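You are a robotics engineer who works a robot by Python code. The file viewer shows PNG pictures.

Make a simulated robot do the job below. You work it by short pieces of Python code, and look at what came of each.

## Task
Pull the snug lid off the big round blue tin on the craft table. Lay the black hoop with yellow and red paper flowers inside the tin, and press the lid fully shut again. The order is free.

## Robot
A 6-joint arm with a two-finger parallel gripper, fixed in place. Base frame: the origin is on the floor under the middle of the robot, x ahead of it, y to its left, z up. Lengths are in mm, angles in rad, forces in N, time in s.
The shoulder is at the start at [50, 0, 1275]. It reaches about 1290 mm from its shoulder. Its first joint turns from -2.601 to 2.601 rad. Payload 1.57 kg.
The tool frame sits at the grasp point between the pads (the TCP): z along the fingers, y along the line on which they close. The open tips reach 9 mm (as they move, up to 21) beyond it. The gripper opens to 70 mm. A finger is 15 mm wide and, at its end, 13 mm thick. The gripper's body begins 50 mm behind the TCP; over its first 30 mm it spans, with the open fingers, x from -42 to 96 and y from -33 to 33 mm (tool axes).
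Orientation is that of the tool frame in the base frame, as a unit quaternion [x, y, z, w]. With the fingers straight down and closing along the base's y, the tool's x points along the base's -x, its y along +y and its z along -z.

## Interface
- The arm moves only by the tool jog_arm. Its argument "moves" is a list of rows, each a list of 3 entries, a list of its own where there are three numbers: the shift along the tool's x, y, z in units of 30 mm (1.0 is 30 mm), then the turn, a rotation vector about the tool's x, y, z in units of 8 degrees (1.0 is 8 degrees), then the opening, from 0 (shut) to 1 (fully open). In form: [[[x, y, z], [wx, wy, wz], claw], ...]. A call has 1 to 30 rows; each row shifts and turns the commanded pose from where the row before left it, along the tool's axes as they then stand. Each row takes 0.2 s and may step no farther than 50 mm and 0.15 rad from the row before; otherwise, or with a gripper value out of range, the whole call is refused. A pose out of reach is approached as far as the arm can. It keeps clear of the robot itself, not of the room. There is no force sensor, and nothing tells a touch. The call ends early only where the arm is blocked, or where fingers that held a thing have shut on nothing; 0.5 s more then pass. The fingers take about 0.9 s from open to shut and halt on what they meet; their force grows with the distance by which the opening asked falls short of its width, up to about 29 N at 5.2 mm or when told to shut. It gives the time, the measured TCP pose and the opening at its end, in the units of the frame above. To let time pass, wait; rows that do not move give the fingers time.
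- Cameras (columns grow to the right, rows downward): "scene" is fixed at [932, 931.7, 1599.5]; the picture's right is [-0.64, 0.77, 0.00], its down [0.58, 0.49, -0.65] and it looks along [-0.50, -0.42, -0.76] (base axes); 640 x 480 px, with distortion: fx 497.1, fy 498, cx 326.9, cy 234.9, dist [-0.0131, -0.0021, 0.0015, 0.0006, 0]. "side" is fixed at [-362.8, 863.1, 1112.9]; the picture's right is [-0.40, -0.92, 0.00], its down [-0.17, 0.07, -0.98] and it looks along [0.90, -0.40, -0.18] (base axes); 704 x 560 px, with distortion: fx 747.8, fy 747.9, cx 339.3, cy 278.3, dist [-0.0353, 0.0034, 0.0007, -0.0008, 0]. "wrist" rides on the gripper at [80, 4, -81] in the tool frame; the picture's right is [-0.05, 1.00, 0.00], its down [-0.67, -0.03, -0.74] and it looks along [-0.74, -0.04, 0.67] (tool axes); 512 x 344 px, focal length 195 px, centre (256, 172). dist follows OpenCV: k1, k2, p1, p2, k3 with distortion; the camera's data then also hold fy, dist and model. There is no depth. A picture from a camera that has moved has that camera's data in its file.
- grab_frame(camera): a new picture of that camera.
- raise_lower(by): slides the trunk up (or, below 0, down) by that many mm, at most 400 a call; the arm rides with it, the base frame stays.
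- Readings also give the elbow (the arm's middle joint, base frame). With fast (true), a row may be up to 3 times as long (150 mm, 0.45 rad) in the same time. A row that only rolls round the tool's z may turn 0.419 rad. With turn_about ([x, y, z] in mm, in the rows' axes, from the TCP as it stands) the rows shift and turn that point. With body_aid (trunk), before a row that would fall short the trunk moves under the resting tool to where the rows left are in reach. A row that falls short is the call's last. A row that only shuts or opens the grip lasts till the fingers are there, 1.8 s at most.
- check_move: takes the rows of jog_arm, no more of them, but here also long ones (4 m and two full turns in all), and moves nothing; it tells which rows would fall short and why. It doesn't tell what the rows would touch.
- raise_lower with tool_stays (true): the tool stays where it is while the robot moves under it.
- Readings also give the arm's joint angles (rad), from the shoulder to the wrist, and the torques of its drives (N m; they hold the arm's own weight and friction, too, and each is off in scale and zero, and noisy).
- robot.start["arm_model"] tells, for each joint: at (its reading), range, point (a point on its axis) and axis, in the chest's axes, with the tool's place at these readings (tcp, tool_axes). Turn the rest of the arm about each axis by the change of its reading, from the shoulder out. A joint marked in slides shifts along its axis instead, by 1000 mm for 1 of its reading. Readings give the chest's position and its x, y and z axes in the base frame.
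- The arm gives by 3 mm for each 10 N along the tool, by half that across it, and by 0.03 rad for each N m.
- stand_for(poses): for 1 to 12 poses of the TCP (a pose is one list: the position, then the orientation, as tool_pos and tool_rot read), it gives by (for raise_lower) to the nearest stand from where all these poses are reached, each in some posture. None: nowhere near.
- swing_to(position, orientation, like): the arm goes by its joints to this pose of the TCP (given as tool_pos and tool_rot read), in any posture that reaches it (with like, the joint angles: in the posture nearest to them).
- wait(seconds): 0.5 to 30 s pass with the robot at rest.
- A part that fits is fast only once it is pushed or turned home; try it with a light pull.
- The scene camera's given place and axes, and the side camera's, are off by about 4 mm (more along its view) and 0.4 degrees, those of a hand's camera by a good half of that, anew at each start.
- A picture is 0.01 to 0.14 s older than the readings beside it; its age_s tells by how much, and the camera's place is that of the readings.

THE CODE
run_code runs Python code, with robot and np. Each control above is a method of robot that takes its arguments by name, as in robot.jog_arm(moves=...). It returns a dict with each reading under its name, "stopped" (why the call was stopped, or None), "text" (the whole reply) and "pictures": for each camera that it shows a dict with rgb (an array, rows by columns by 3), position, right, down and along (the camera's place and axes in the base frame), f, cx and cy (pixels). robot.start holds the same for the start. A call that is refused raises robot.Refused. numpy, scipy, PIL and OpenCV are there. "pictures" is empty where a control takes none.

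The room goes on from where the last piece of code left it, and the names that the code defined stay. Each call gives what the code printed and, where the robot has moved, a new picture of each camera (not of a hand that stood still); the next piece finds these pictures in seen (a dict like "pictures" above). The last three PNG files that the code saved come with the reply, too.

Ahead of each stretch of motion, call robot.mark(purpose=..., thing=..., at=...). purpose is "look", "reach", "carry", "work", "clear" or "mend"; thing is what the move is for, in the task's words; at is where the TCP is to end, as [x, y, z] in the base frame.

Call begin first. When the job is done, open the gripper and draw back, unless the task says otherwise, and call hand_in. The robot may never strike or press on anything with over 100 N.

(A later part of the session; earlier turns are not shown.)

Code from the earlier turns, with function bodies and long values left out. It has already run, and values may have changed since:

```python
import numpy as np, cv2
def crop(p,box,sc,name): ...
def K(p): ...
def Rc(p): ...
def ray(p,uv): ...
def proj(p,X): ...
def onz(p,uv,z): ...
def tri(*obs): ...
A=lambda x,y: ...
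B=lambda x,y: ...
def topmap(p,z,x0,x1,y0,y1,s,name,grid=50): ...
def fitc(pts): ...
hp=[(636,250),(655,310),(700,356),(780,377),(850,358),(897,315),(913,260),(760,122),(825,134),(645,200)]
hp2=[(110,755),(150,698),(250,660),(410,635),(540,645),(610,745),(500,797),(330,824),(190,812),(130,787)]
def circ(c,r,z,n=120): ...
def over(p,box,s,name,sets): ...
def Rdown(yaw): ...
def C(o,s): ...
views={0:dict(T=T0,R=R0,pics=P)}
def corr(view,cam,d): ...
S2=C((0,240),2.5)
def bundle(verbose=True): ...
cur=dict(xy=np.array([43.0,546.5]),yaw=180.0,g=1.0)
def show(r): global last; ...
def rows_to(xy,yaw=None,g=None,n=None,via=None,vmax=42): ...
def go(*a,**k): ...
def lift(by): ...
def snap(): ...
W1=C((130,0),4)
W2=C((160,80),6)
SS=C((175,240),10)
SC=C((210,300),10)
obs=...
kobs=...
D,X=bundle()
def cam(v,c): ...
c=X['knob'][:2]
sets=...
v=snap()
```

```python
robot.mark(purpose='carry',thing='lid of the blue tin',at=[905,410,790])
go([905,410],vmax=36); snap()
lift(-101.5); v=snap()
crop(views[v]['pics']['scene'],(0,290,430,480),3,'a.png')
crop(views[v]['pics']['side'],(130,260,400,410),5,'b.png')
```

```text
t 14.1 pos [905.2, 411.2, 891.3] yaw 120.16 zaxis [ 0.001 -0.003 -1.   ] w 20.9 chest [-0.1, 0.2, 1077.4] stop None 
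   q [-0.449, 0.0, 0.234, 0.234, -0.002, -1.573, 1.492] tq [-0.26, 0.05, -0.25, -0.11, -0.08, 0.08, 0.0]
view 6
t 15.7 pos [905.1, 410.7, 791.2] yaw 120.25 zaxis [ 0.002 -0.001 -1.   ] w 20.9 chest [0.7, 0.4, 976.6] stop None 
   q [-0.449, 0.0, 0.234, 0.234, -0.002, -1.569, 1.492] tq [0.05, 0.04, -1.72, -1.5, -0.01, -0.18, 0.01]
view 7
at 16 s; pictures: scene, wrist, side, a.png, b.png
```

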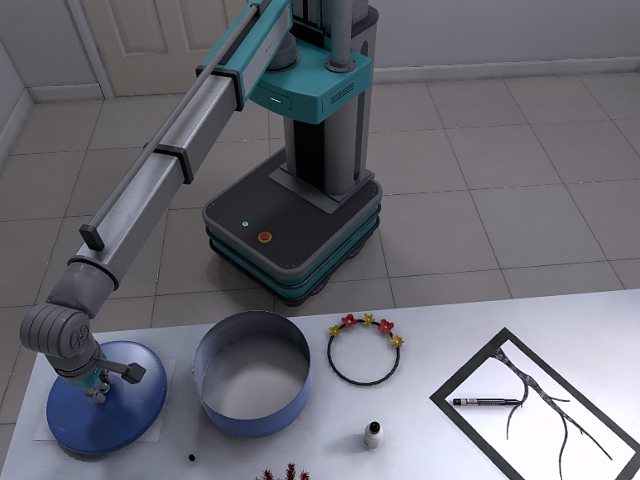

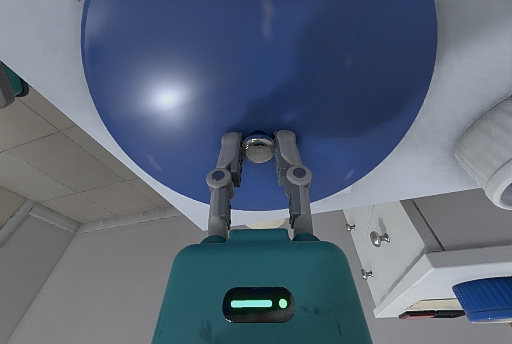

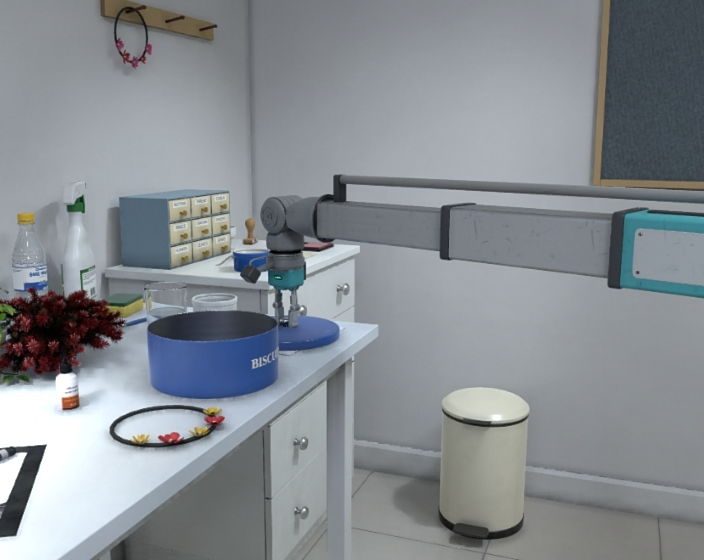

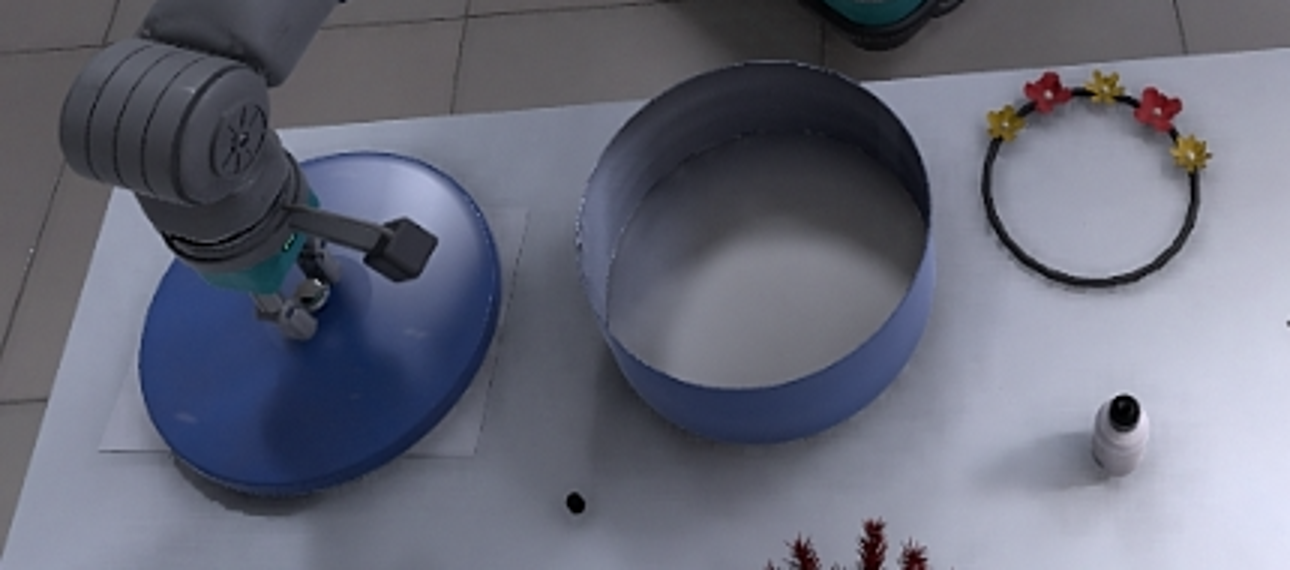

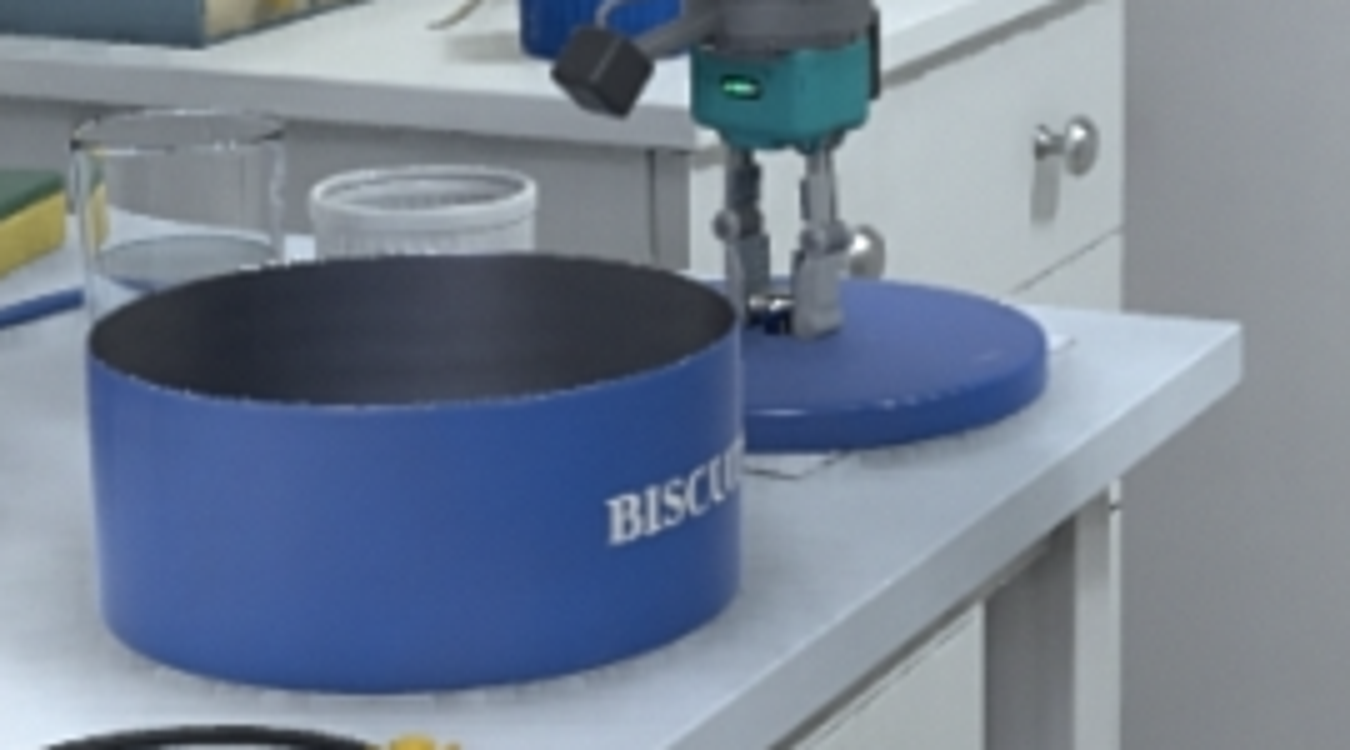

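```python
h,_=fitc([onz(cam(0,'scene'),A(*q),754.5) for q in hp]); print(h, fitc([onz(cam(0,'side'),B(*q),754.5) for q in hp2])[0], fitc([X[f'f{i}'] for i in range(5)])[0])
gp=h[:2]+h[2]*np.array([np.cos(np.radians(30)),np.sin(np.radians(30))]); print(gp)
robot.mark(purpose='clear',thing='lid of the blue tin',at=[905,410,880])
go(cur['xy'],g=0.5,n=1); snap()
lift(90); snap()
robot.mark(purpose='reach',thing='black hoop with paper flowers',at=[float(gp[0]),float(gp[1]),774])
go(gp,g=0.4); snap()
lift(-85); v=snap()
crop(views[v]['pics']['wrist'],(60,0,400,240),4,'a.png')
crop(views[v]['pics']['side'],(70,330,250,460),7,'b.png')
crop(views[v-1]['pics']['wrist'],(60,0,400,240),4,'c.png')
```

```text
[553.  703.3  64.5] [547.8 703.2  63.8] [552.  703.1  65.1]
[608.85863854 735.55      ]
t 16.5 pos [905.3, 411.0, 790.1] yaw 120.25 zaxis [ 0.002 -0.001 -1.   ] w 34.5 chest [-0.3, -0.4, 975.0] stop None 
   q [-0.449, 0.0, 0.234, 0.234, -0.002, -1.569, 1.492] tq [-0.04, 0.04, -0.34, -0.17, -0.02, 0.0, 0.0]
view 8
t 18.1 pos [904.9, 410.4, 881.2] yaw 120.25 zaxis [ 0.002 -0.001 -1.   ] w 34.5 chest [0.1, -0.1, 1065.9] stop None 
   q [-0.449, 0.0, 0.234, 0.234, -0.002, -1.569, 1.492] tq [0.35, 0.03, 0.0, 0.19, 0.01, 0.0, -0.01]
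view 9
t 21.7 pos [606.7, 736.7, 880.5] yaw 120.16 zaxis [-0.001  0.003 -1.   ] w 28.6 chest [-0.1, -0.1, 1065.9] stop None 
   q [-0.922, 0.0, 0.222, 0.222, 0.0, -1.569, 1.965] tq [0.09, 0.04, 0.2, 0.33, 0.1, 0.09, 0.02]
view 10
t 23.2 pos [608.9, 737.4, 794.0] yaw 120.16 zaxis [-0.001  0.003 -1.   ] w 28.6 chest [-0.3, -0.4, 981.1] stop None 
   q [-0.922, 0.0, 0.222, 0.222, 0.002, -1.569, 1.965] tq [0.13, 0.06, 0.15, -0.17, 0.03, 0.03, 0.0]
view 11
at 23 s; pictures: scene, wrist, side, a.png, b.png, c.png
```

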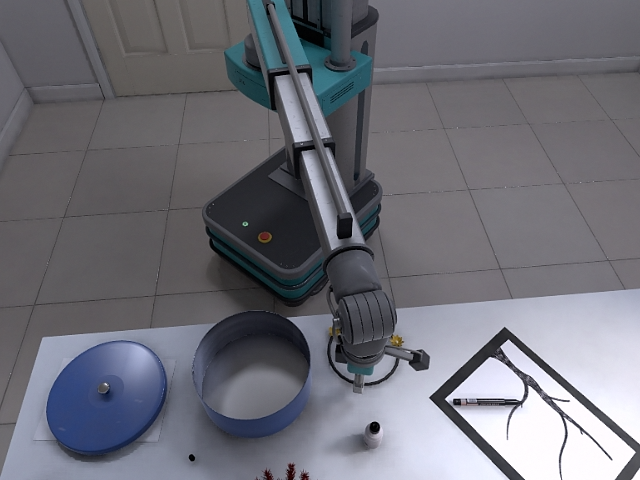

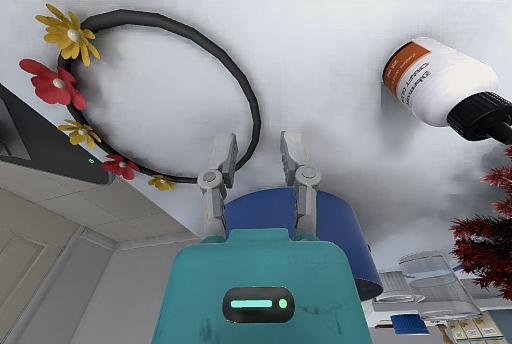

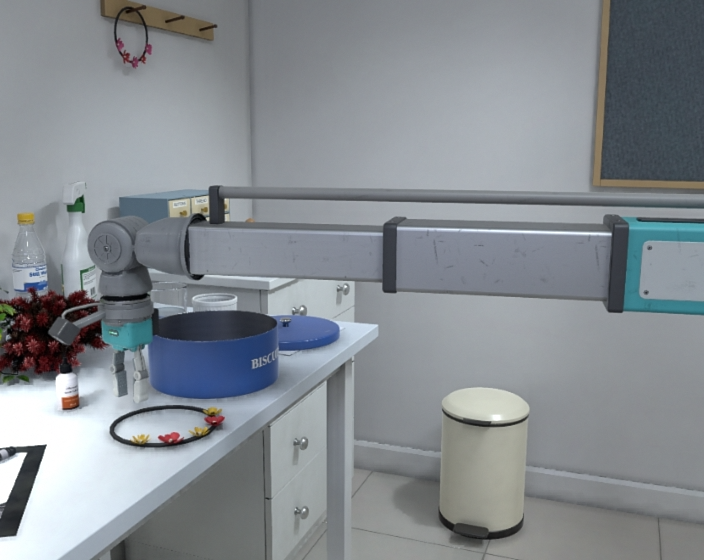

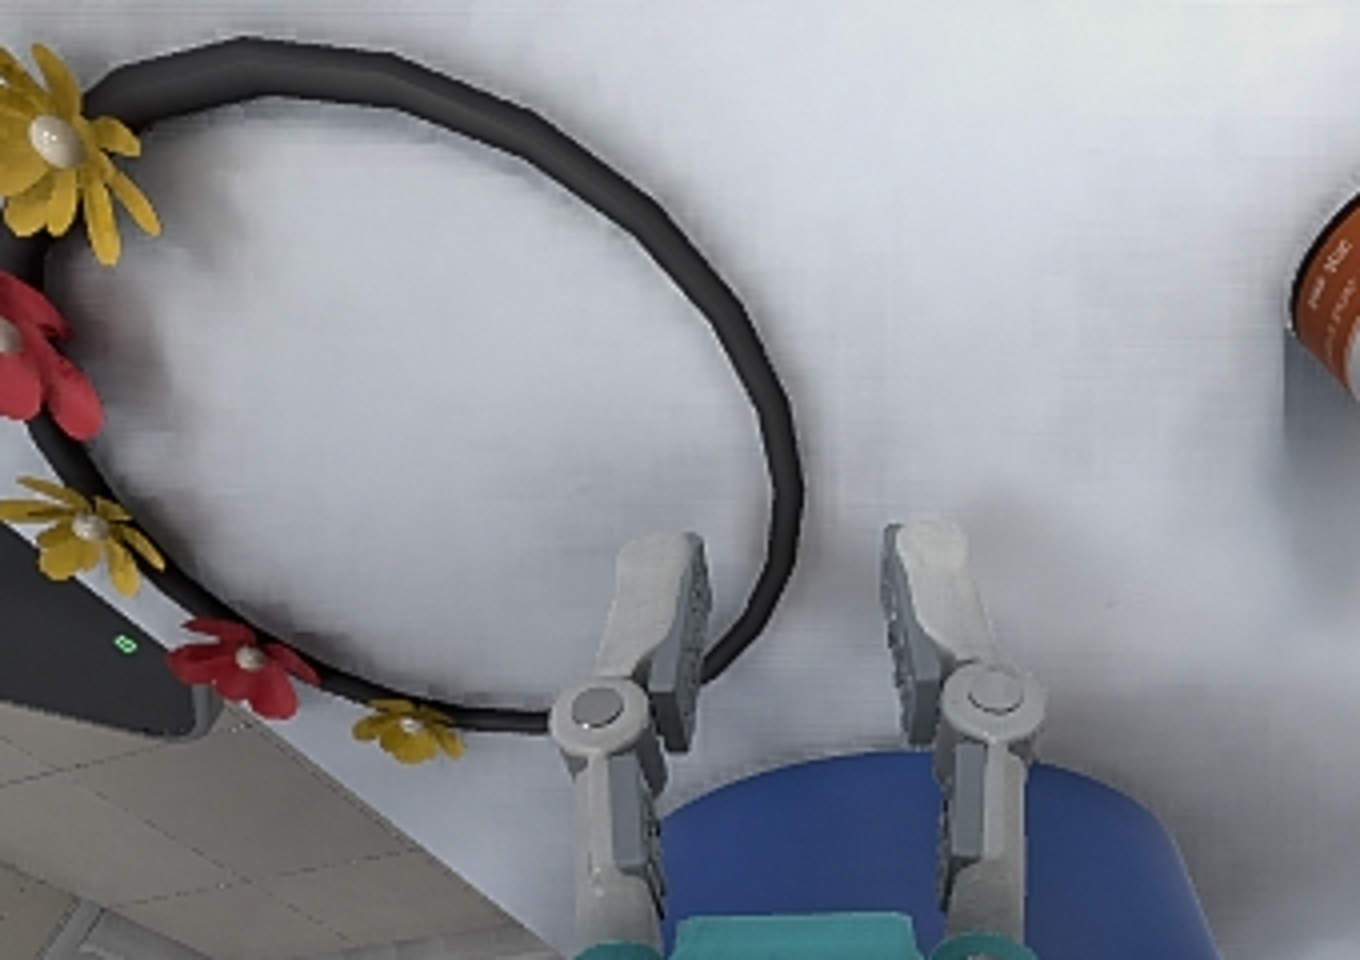

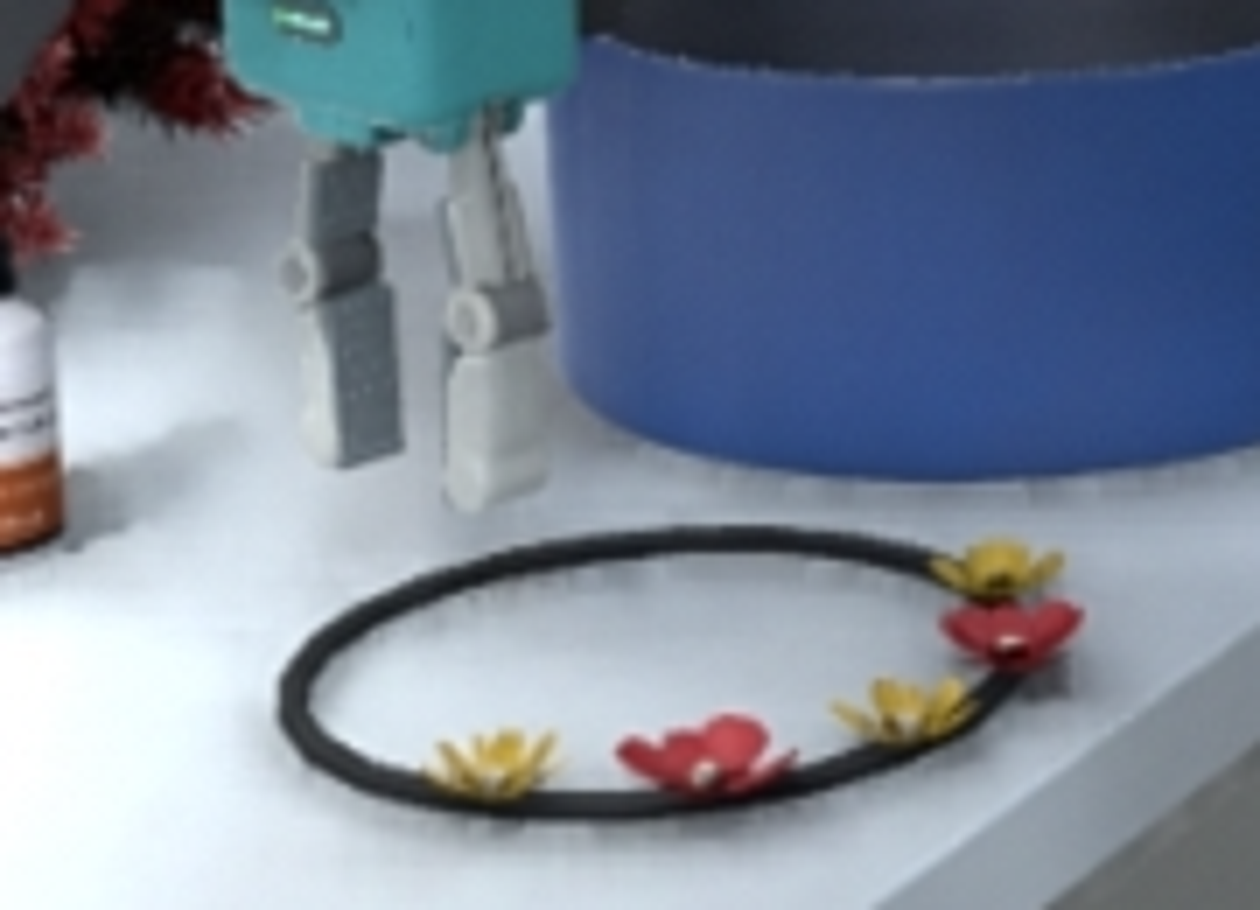

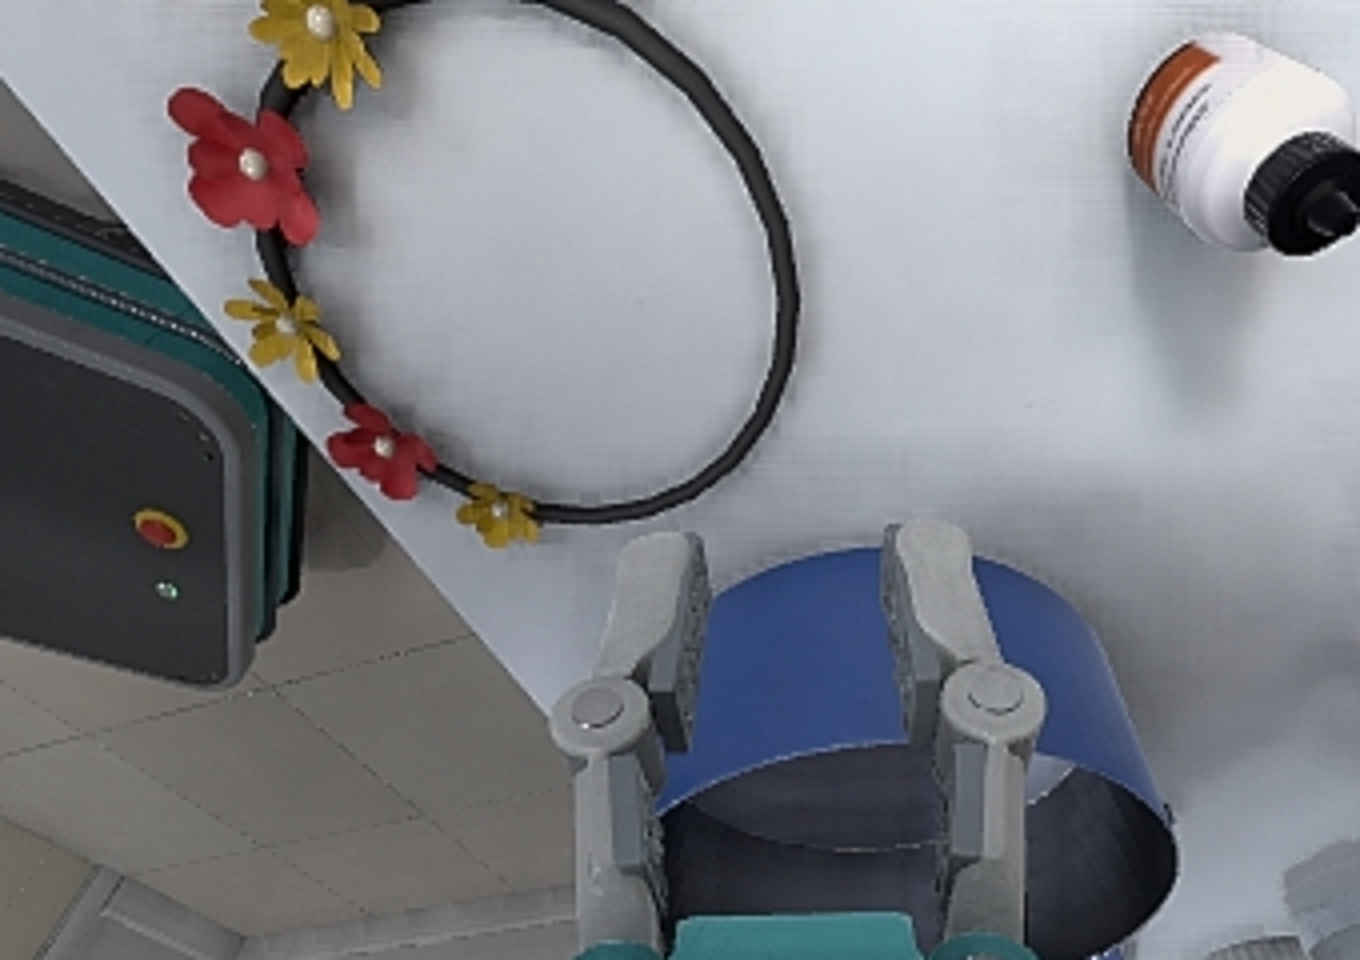

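```python
W3=C((60,0),4);S3=C((70,330),7)
for i,(a,b) in enumerate([((500,511),(410,724)),((385,446),(251,657)),((287,326),(90,526)),((253,164),None),((320,20),(56,141))]):
    obs.append((10,'wrist',f'f{i}',W3(*a)))
    if b: obs.append((11,'wrist',f'f{i}',W3(*b)))
kobs+=[(11,'wrist',1,-1,W3(597,707),'n'),(11,'wrist',1,1,W3(996,690),'n'),(11,'side',1,1,S3(295,271),'n'),(11,'side',1,-1,S3(468,320),'n')]
obs.append((4,'wrist','knob',W2(594,428)))
kobs+=[(4,'wrist',1,-1,W2(350,574),'k'),(4,'wrist',1,1,W2(838,555),'k'),(4,'side',1,1,C((130,260),7)(488,243),'k'),(4,'side',1,-1,C((130,260),7)(628,267),'k')]
D,X=bundle()
hw=[(260,68),(395,82),(527,135),(648,218),(727,312),(772,410),(788,490),(780,565),(752,630),(720,662),(520,722),(470,719),(350,685),(200,596),(65,455)]
for z in (753,754,755): print(z,fitc([onz(cam(11,'wrist'),W3(*q),z) for q in hw]))
print('tube',np.linalg.norm(onz(cam(11,'wrist'),W3(774,490),754)-onz(cam(11,'wrist'),W3(804,490),754)))
h,_=fitc([onz(cam(11,'wrist'),W3(*q),754) for q in hw])
for q in [(168,100),(187,165),(224,305),(327,447),(390,497),(250,30)]:
    p=onz(cam(10,'wrist'),W3(*q),766); print(np.round(p,1),np.linalg.norm(p[:2]-h[:2]).round(1), np.linalg.norm(p[:2]-h[:2]-10*np.array([.866,.5])).round(1))
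print('grasp',h[:2]+h[2]*np.array([.866,.5]))
T=np.array([608.2,736.5,795]);R=Rdown(np.radians(120))
pts=np.array([[x,y,z] for x in(-7.5,7.5) for y in(-14.3,14.3) for z in (20.5,)])
box=np.array([[x,y,-56] for x in(-42,-20,20) for y in(-33,33)]+[[80,4,-81],[80,4,-65]])
over(cam(11,'side'),(30,280,250,460),6,'a.png',[(T+R.apply(pts),(255,0,0)),(T+R.apply(box),(255,255,0)),(circ(h,h[2],754),(0,255,0))])
c=X['knob'][:2]
over(cam(11,'scene'),(170,290,330,450),6,'b.png',[(circ(c,97,836),(255,0,0)),(circ(c,96,752),(0,255,0))])
```

```text
scene [-0.85 -0.1   2.5  -0.02 -0.23 -0.3 ]
side [-1.76  0.43 -0.99  0.03 -0.22  0.09]
wrist [-2.06  0.26 -2.78 -0.02 -0.06 -0.06]
corner [920.3 211.2 749.8] [1.6 2.2 1.3]
f0 [556.3 638.6 758.1] [0.7 1.  1.1]
f1 [521.7 645.8 757.5] [0.7 1.  1.2]
f2 [494.8 671.4 757.3] [0.7 0.9 1. ]
f3 [486.8 707.6 757.1] [0.8 0.9 1.2]
f4 [498.8 741.3 757.4] [0.8 0.8 1.1]
fr1 [335.  882.5 750.1] [1.3 1.  1.1]
fr2 [549.1 844.8 750. ] [1.4 1.  1.2]
knob [721.9 592.  853.1] [0.6 1.  1.3]
p1 [785.5 446.7 750.1] [1.1 1.4 1.2]
p2 [918.9 283.1 750.2] [1.5 2.  1.2]
p3 [900.1 540.4 750.1] [1.3 1.6 1.2]
p4 [1033.3  376.2  750.1] [1.7 2.  1.2]
{'k': array([  6.66966032,  20.92875524, -17.11173784]), 'm': array([  7.69598158,  33.18291689, -20.24463888]), 'n': array([  5.71582436,  25.7452085 , -17.17831641]), 'o': array([  8.30725301,  45.75086901, -28.53963843])}
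res [-0.7 -0.7  0.8 -0.5  0.3 -0.3  0.1 -0.   0.5 -0.6  0.1 -0.2 -0.6  1.1
 -0.   0.1 -0.  -0.1 -0.  -0.1 -0.2 -0.3  0.3 -0.1  0.5 -0.4 -0.5 -0.1
 -0.1  0.5 -0.1  0.5  0.6  0.1  0.2 -0.7 -0.6 -1.3  0.1  0.3  0.3 -0.
  0.5  0.5  1.   0.4 -0.2  0.2 -0.  -0.3 -0.   0.1 -0.4 -0.4 -0.4 -0.1
 -0.  -0.1  0.2 -0.6  0.1  0.6  0.  -0.1 -0.2  0.3 -1.  -0.7 -0.4  0.4
  0.2  0.4  0.9  0.1 -0.5  0.5  0.1  0.3  0.2 -0.1  0.3  0.5 -0.3  0.3
  0.1 -0.3 -0.   0.2  0.3 -0.5  0.5  0.2 -0.4  0.2  0.1 -0.   0.3 -0.5
 -0.4  0.6 -0.2 -0.5  0.   0.4 -0.  -0.1  0.7  0.3 -1.2 -0.5 -0.7  0.4
  0.3  0.3 -0.1 -0.3 -0.3 -0.2  1.1 -0.5  0.7  0.6 -0.6 -0.2  0.2  0.2
 -0.1 -0.2 -0.   0.3  0.1  0.1 -0.2  0.2  0.5 -0.4 -0.5  0.  -0.5  0.
  0.9  0.2 -1.3  0.1]
753 (array([552.3, 703.7,  64.8]), array([ 0.1,  0.1, -0. ,  0.3,  0. , -0.6, -0.5, -0.4,  0.7,  0.4,  0.1,
        0.5, -0.4, -1.2,  0.8]))
754 (array([552.5, 704.6,  64.3]), array([ 0.1,  0.1, -0. ,  0.3,  0. , -0.6, -0.5, -0.4,  0.7,  0.4,  0.1,
        0.5, -0.4, -1.1,  0.8]))
755 (array([552.6, 705.4,  63.8]), array([ 0.1,  0.1, -0. ,  0.3,  0. , -0.6, -0.5, -0.4,  0.7,  0.4,  0.1,
        0.5, -0.4, -1.1,  0.8]))
tube 5.532708399950457
[473.7 716.1 766. ] 79.6 87.7
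[476.6 704.7 766. ] 75.9 84.7
[483.1 675.3 766. ] 75.3 85.3
[508.  644.8 766. ] 74.5 83.8
[525.7 635.3 766. ] 74.3 82.3
[488.6 736.1 766. ] 71.2 77.2
grasp [608.1838 736.75  ]
at 23 s; pictures: a.png, b.png
```

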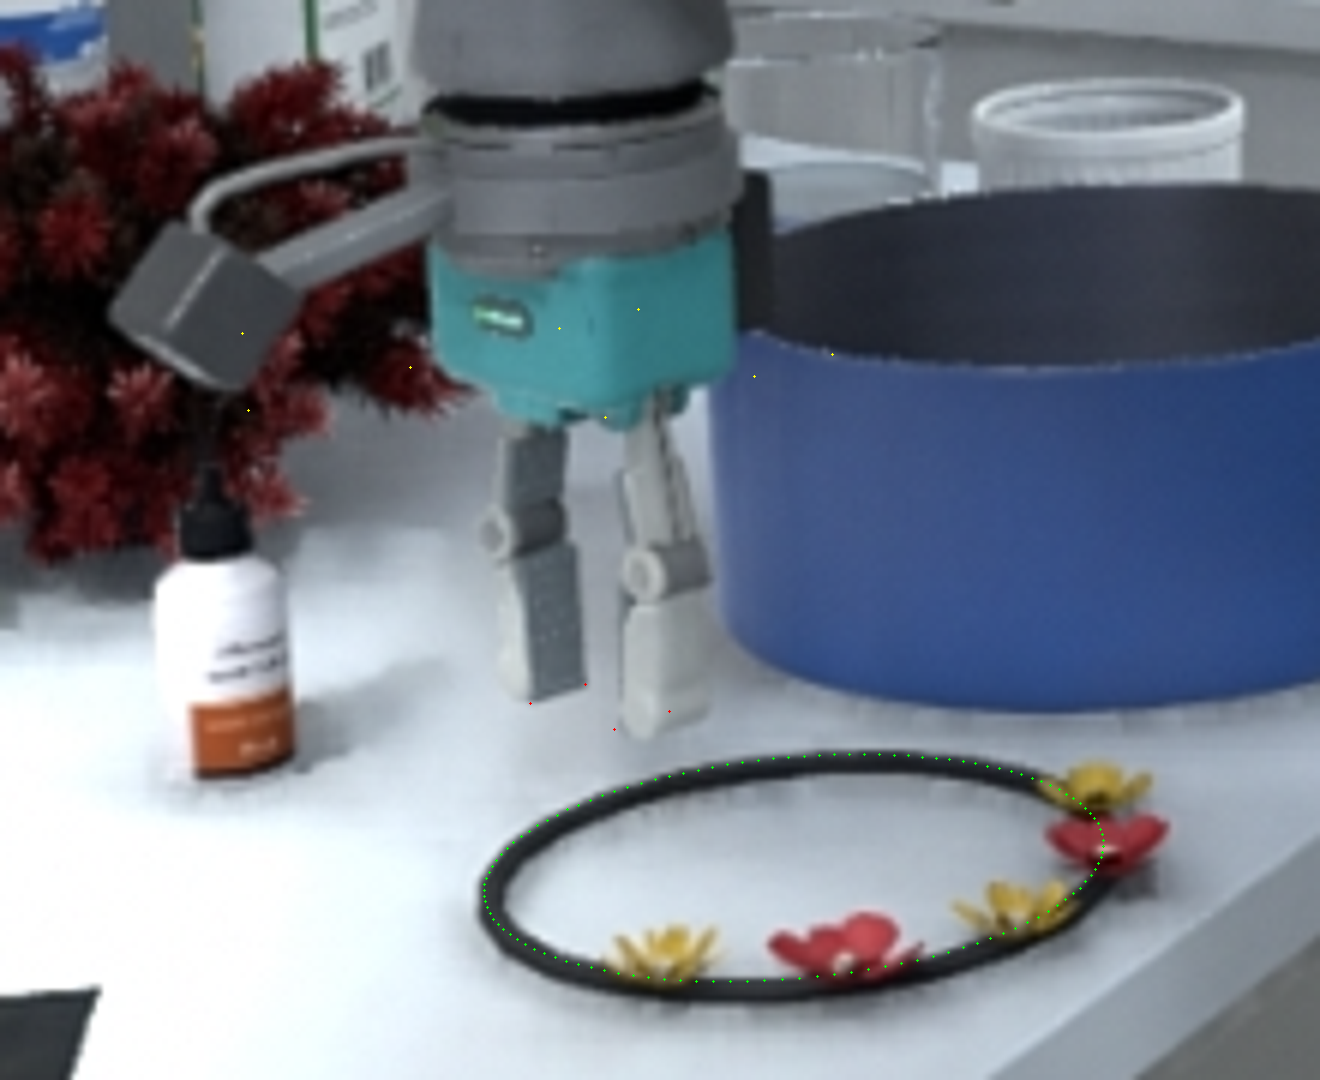

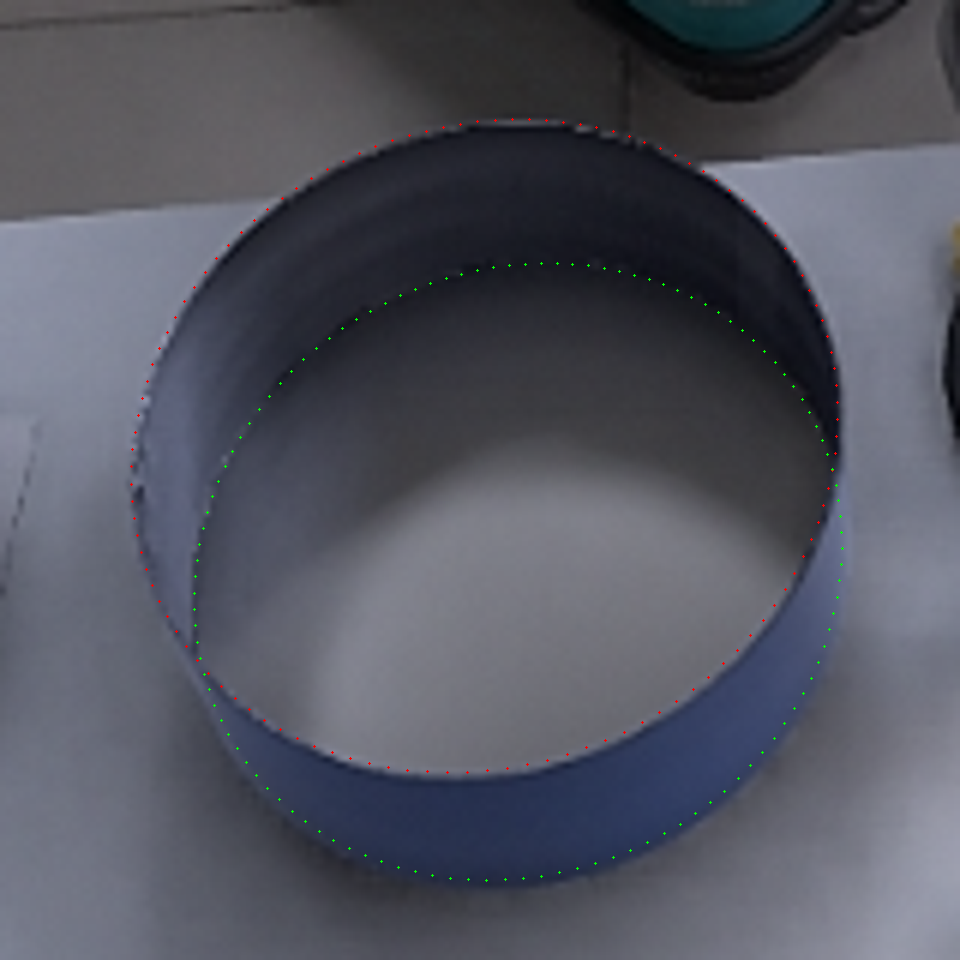

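```python
robot.mark(purpose='reach',thing='black hoop with paper flowers',at=[608.2,736.5,771.8])
lift(-23.3); snap()
r=robot.jog_arm(moves=[[[0,0,0],[0,0,0],0.2],[[0,0,0],[0,0,0],0.0]]); cur['g']=0.0; show(r); v=snap()
crop(views[v]['pics']['wrist'],(60,0,400,240),4,'a.png')
crop(views[v]['pics']['side'],(70,330,250,460),7,'b.png')
```

```text
t 24.0 pos [609.4, 736.5, 771.2] yaw 120.16 zaxis [-0.001  0.003 -1.   ] w 28.6 chest [-0.1, 1.2, 957.0] stop None 
   q [-0.922, 0.0, 0.222, 0.222, 0.002, -1.569, 1.965] tq [0.13, 0.06, 0.11, 0.31, 0.01, 0.0, -0.01]
view 12
t 25.1 pos [609.3, 736.4, 770.7] yaw 120.16 zaxis [-0.001  0.003 -1.   ] w 7.3 chest [0.1, 0.7, 957.7] stop None 
   q [-0.922, 0.0, 0.222, 0.222, 0.002, -1.569, 1.965] tq [0.3, 0.04, 0.28, 0.02, 0.05, 0.0, 0.0]
view 13
at 25 s; pictures: scene, wrist, side, a.png, b.png
```

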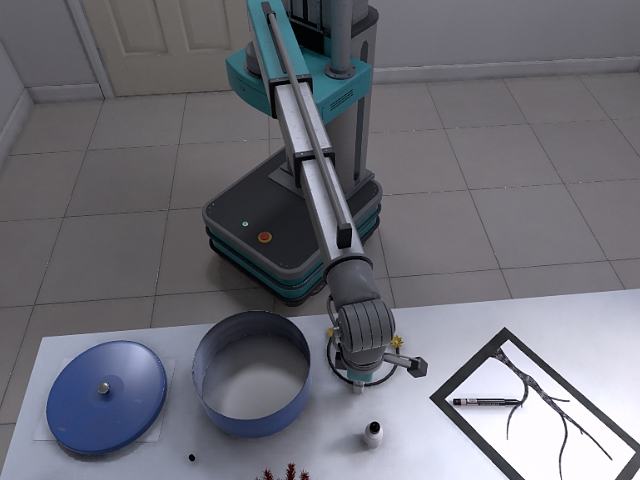

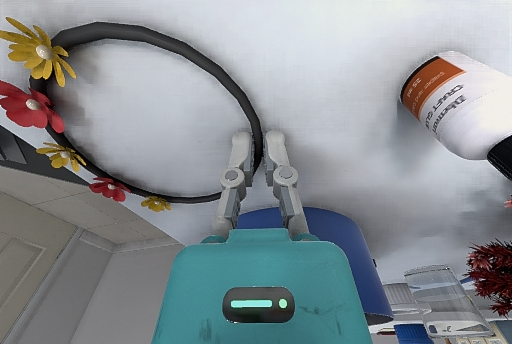

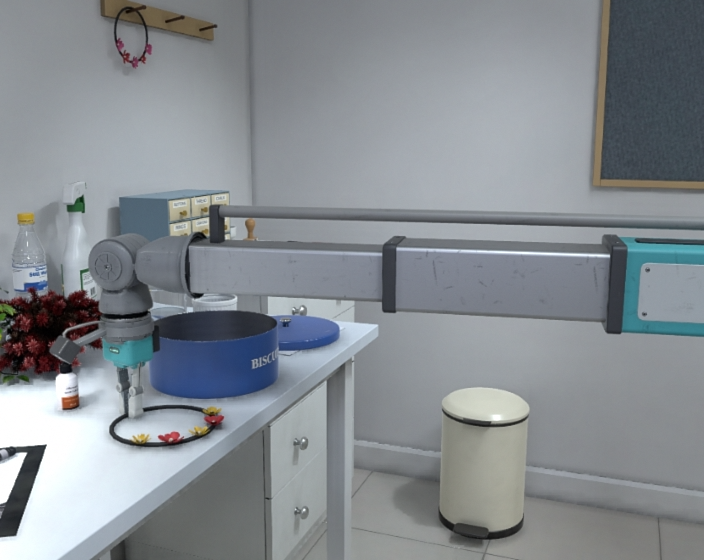

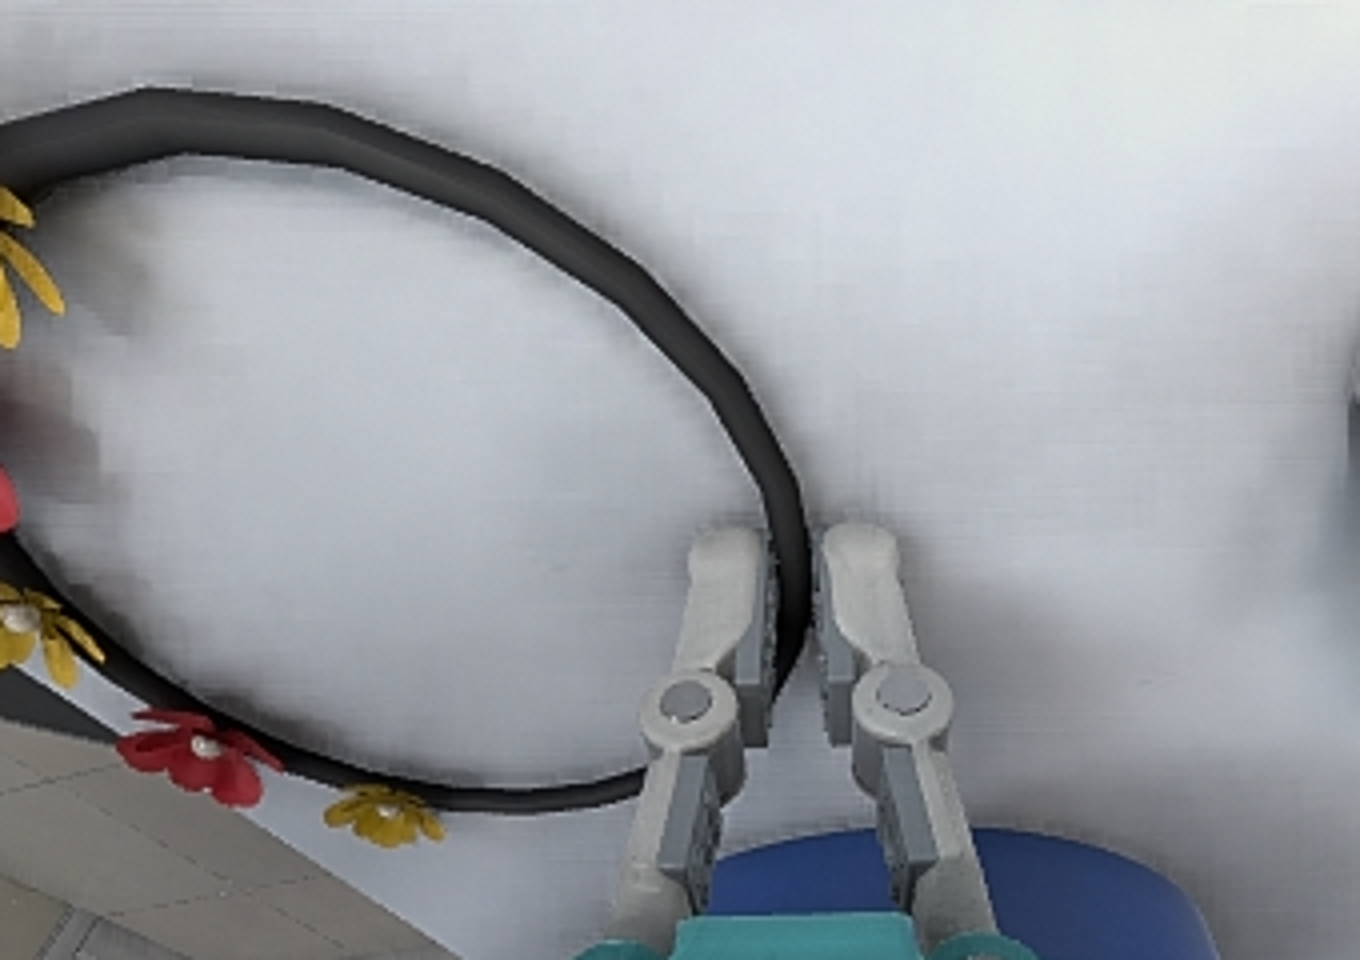

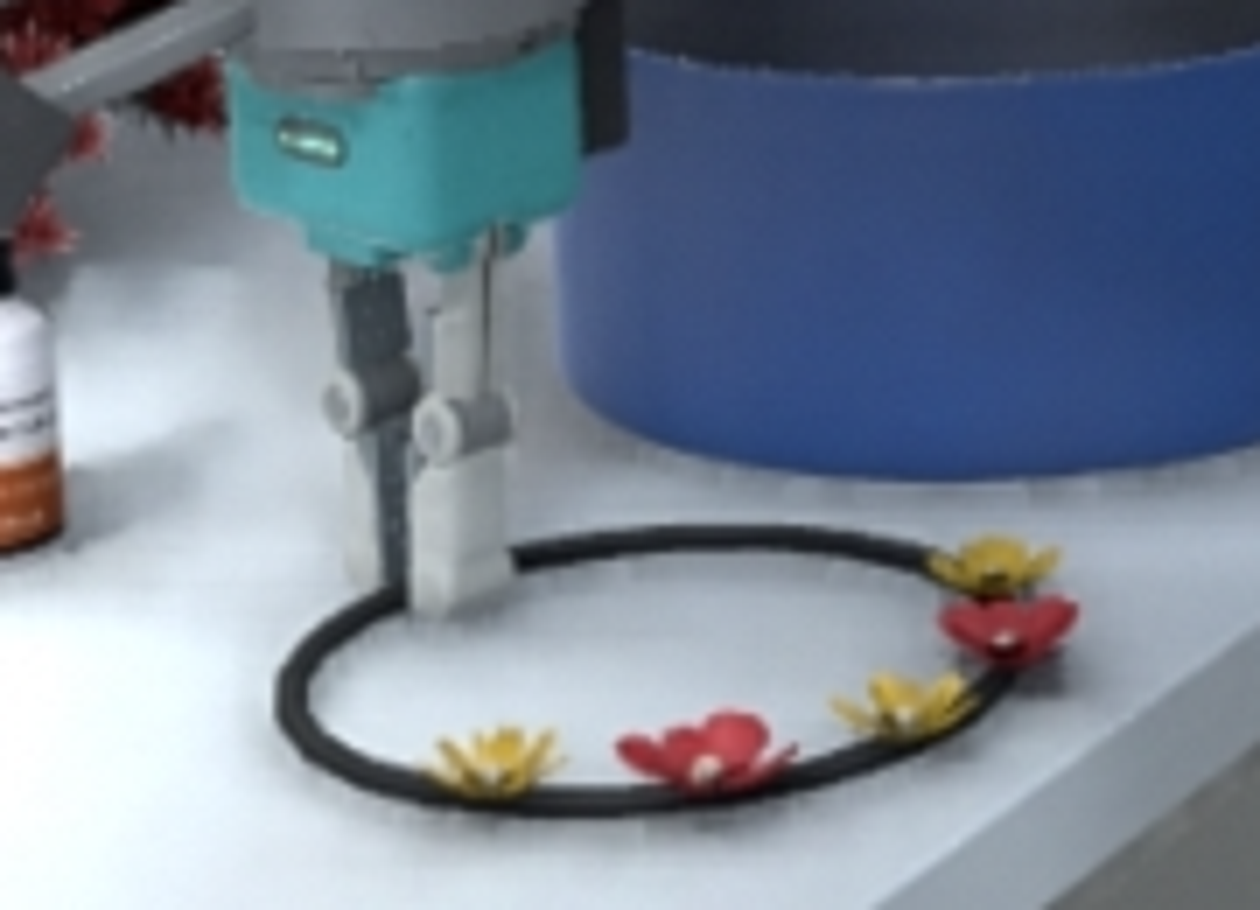

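```python
tin=np.array([721.9,592.3]); drop=tin+55*np.array([.866,.5])
robot.mark(purpose='carry',thing='black hoop with paper flowers',at=[float(drop[0]),float(drop[1]),775])
lift(112); v=snap()
crop(views[v]['pics']['side'],(50,240,300,460),5,'b.png')
```

```text
t 26.9 pos [608.8, 736.0, 883.5] yaw 120.16 zaxis [-0.001  0.003 -1.   ] w 7.3 chest [-0.5, -0.3, 1069.2] stop None 
   q [-0.922, 0.0, 0.222, 0.222, 0.002, -1.569, 1.965] tq [0.03, 0.06, -0.12, 0.1, 0.02, -0.03, -0.01]
view 14
at 27 s; pictures: scene, wrist, side, b.png
```

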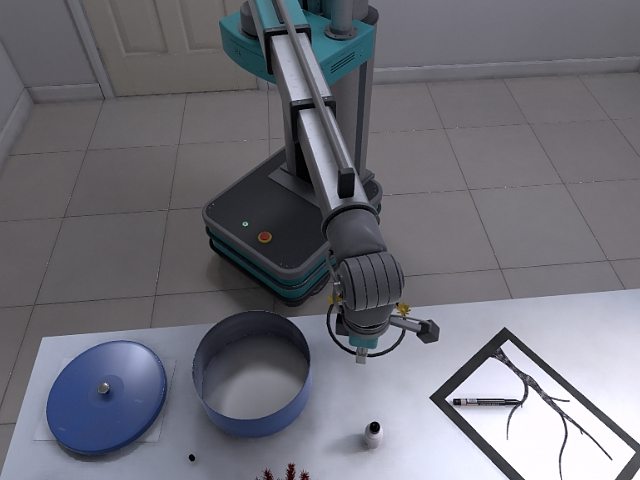

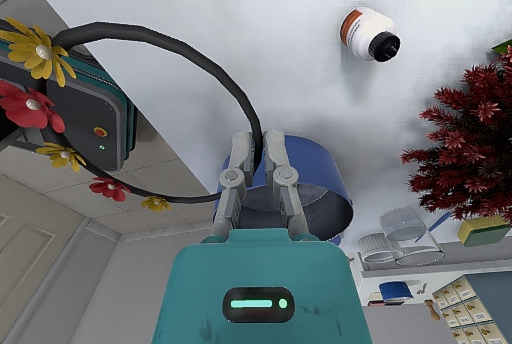

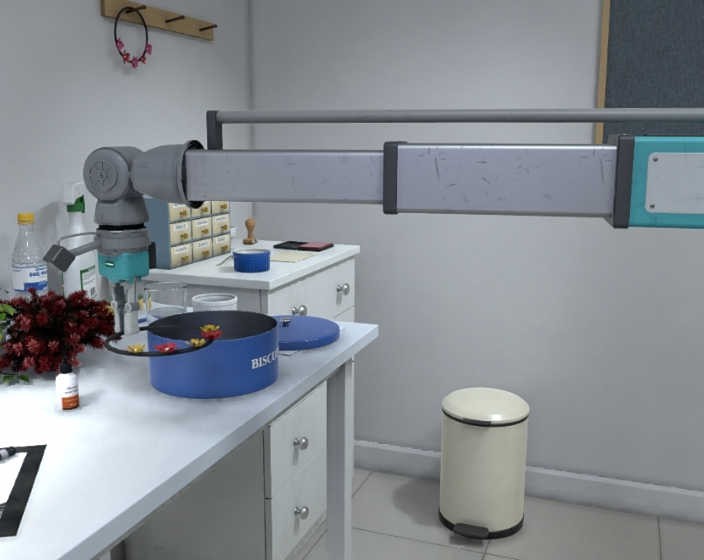

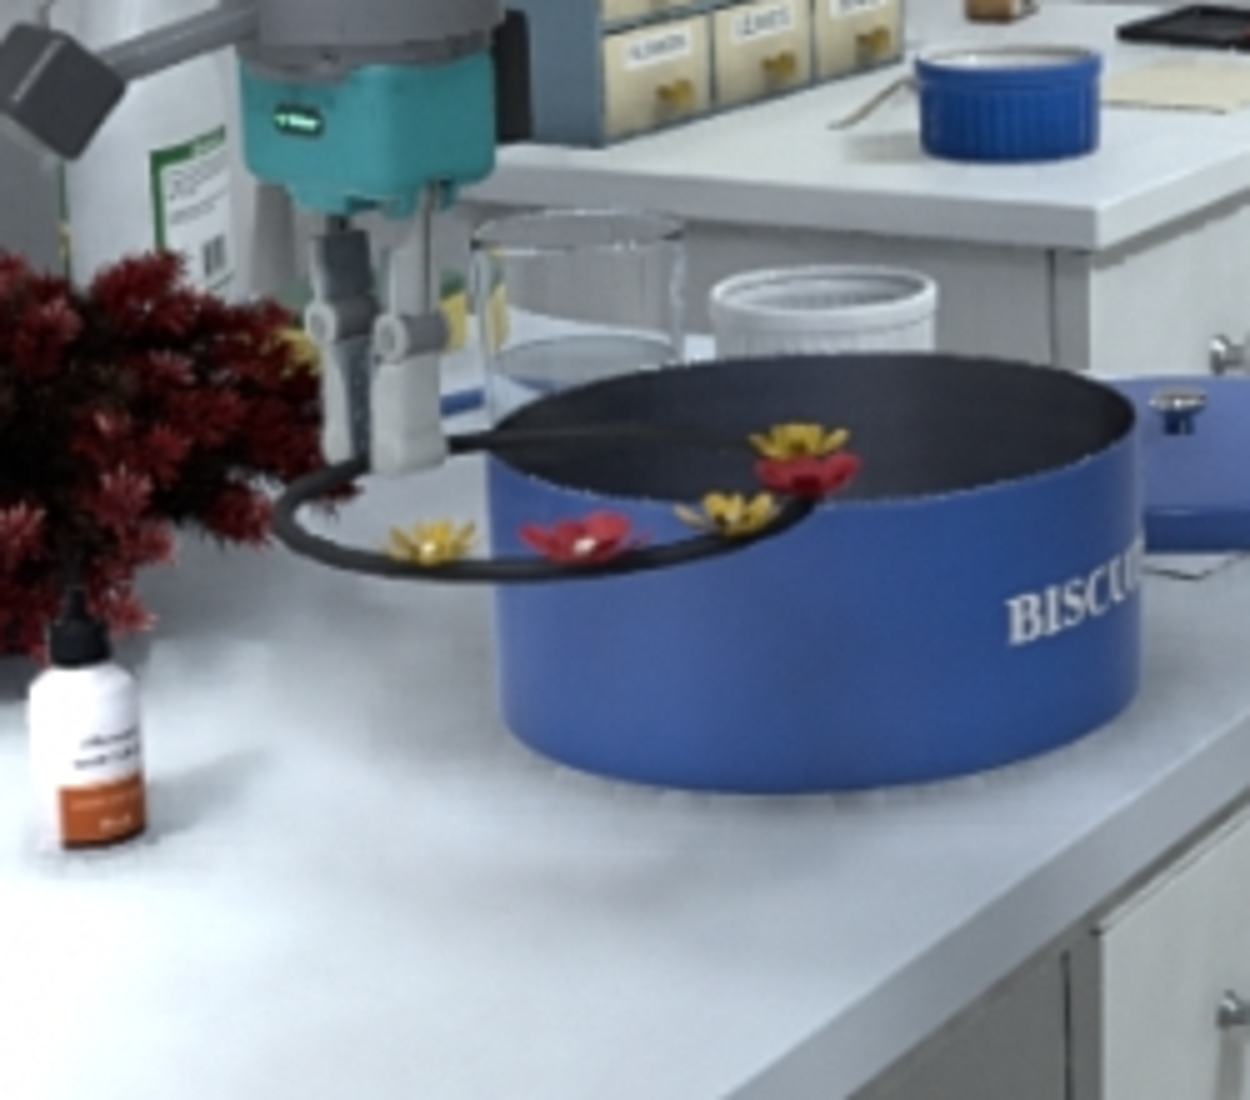

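```python
drop=tin+54*np.array([.866,.5])
cur['xy']=np.array([608.6,736.4])
robot.mark(purpose='carry',thing='black hoop with paper flowers',at=[float(drop[0]),float(drop[1]),775])
go(drop,vmax=32); v=snap()
p=cam(v,'wrist')
over(p,(0,0,400,260),3,'a.png',[(circ(tin,96.5,835),(255,0,0)),(circ(tin,96,751),(0,255,0))])
crop(views[v]['pics']['side'],(100,240,300,410),6,'b.png')
print(drop)
```

```text
t 29.2 pos [769.1, 619.8, 882.0] yaw 120.16 zaxis [-0.001  0.003 -1.   ] w 7.3 chest [-0.4, -0.4, 1069.0] stop None 
   q [-0.71, 0.0, 0.234, 0.234, 0.002, -1.571, 1.754] tq [-0.61, 0.01, -0.21, -0.06, 0.02, 0.01, -0.02]
view 15
[768.664 619.3  ]
at 29 s; pictures: scene, wrist, side, a.png, b.png
```

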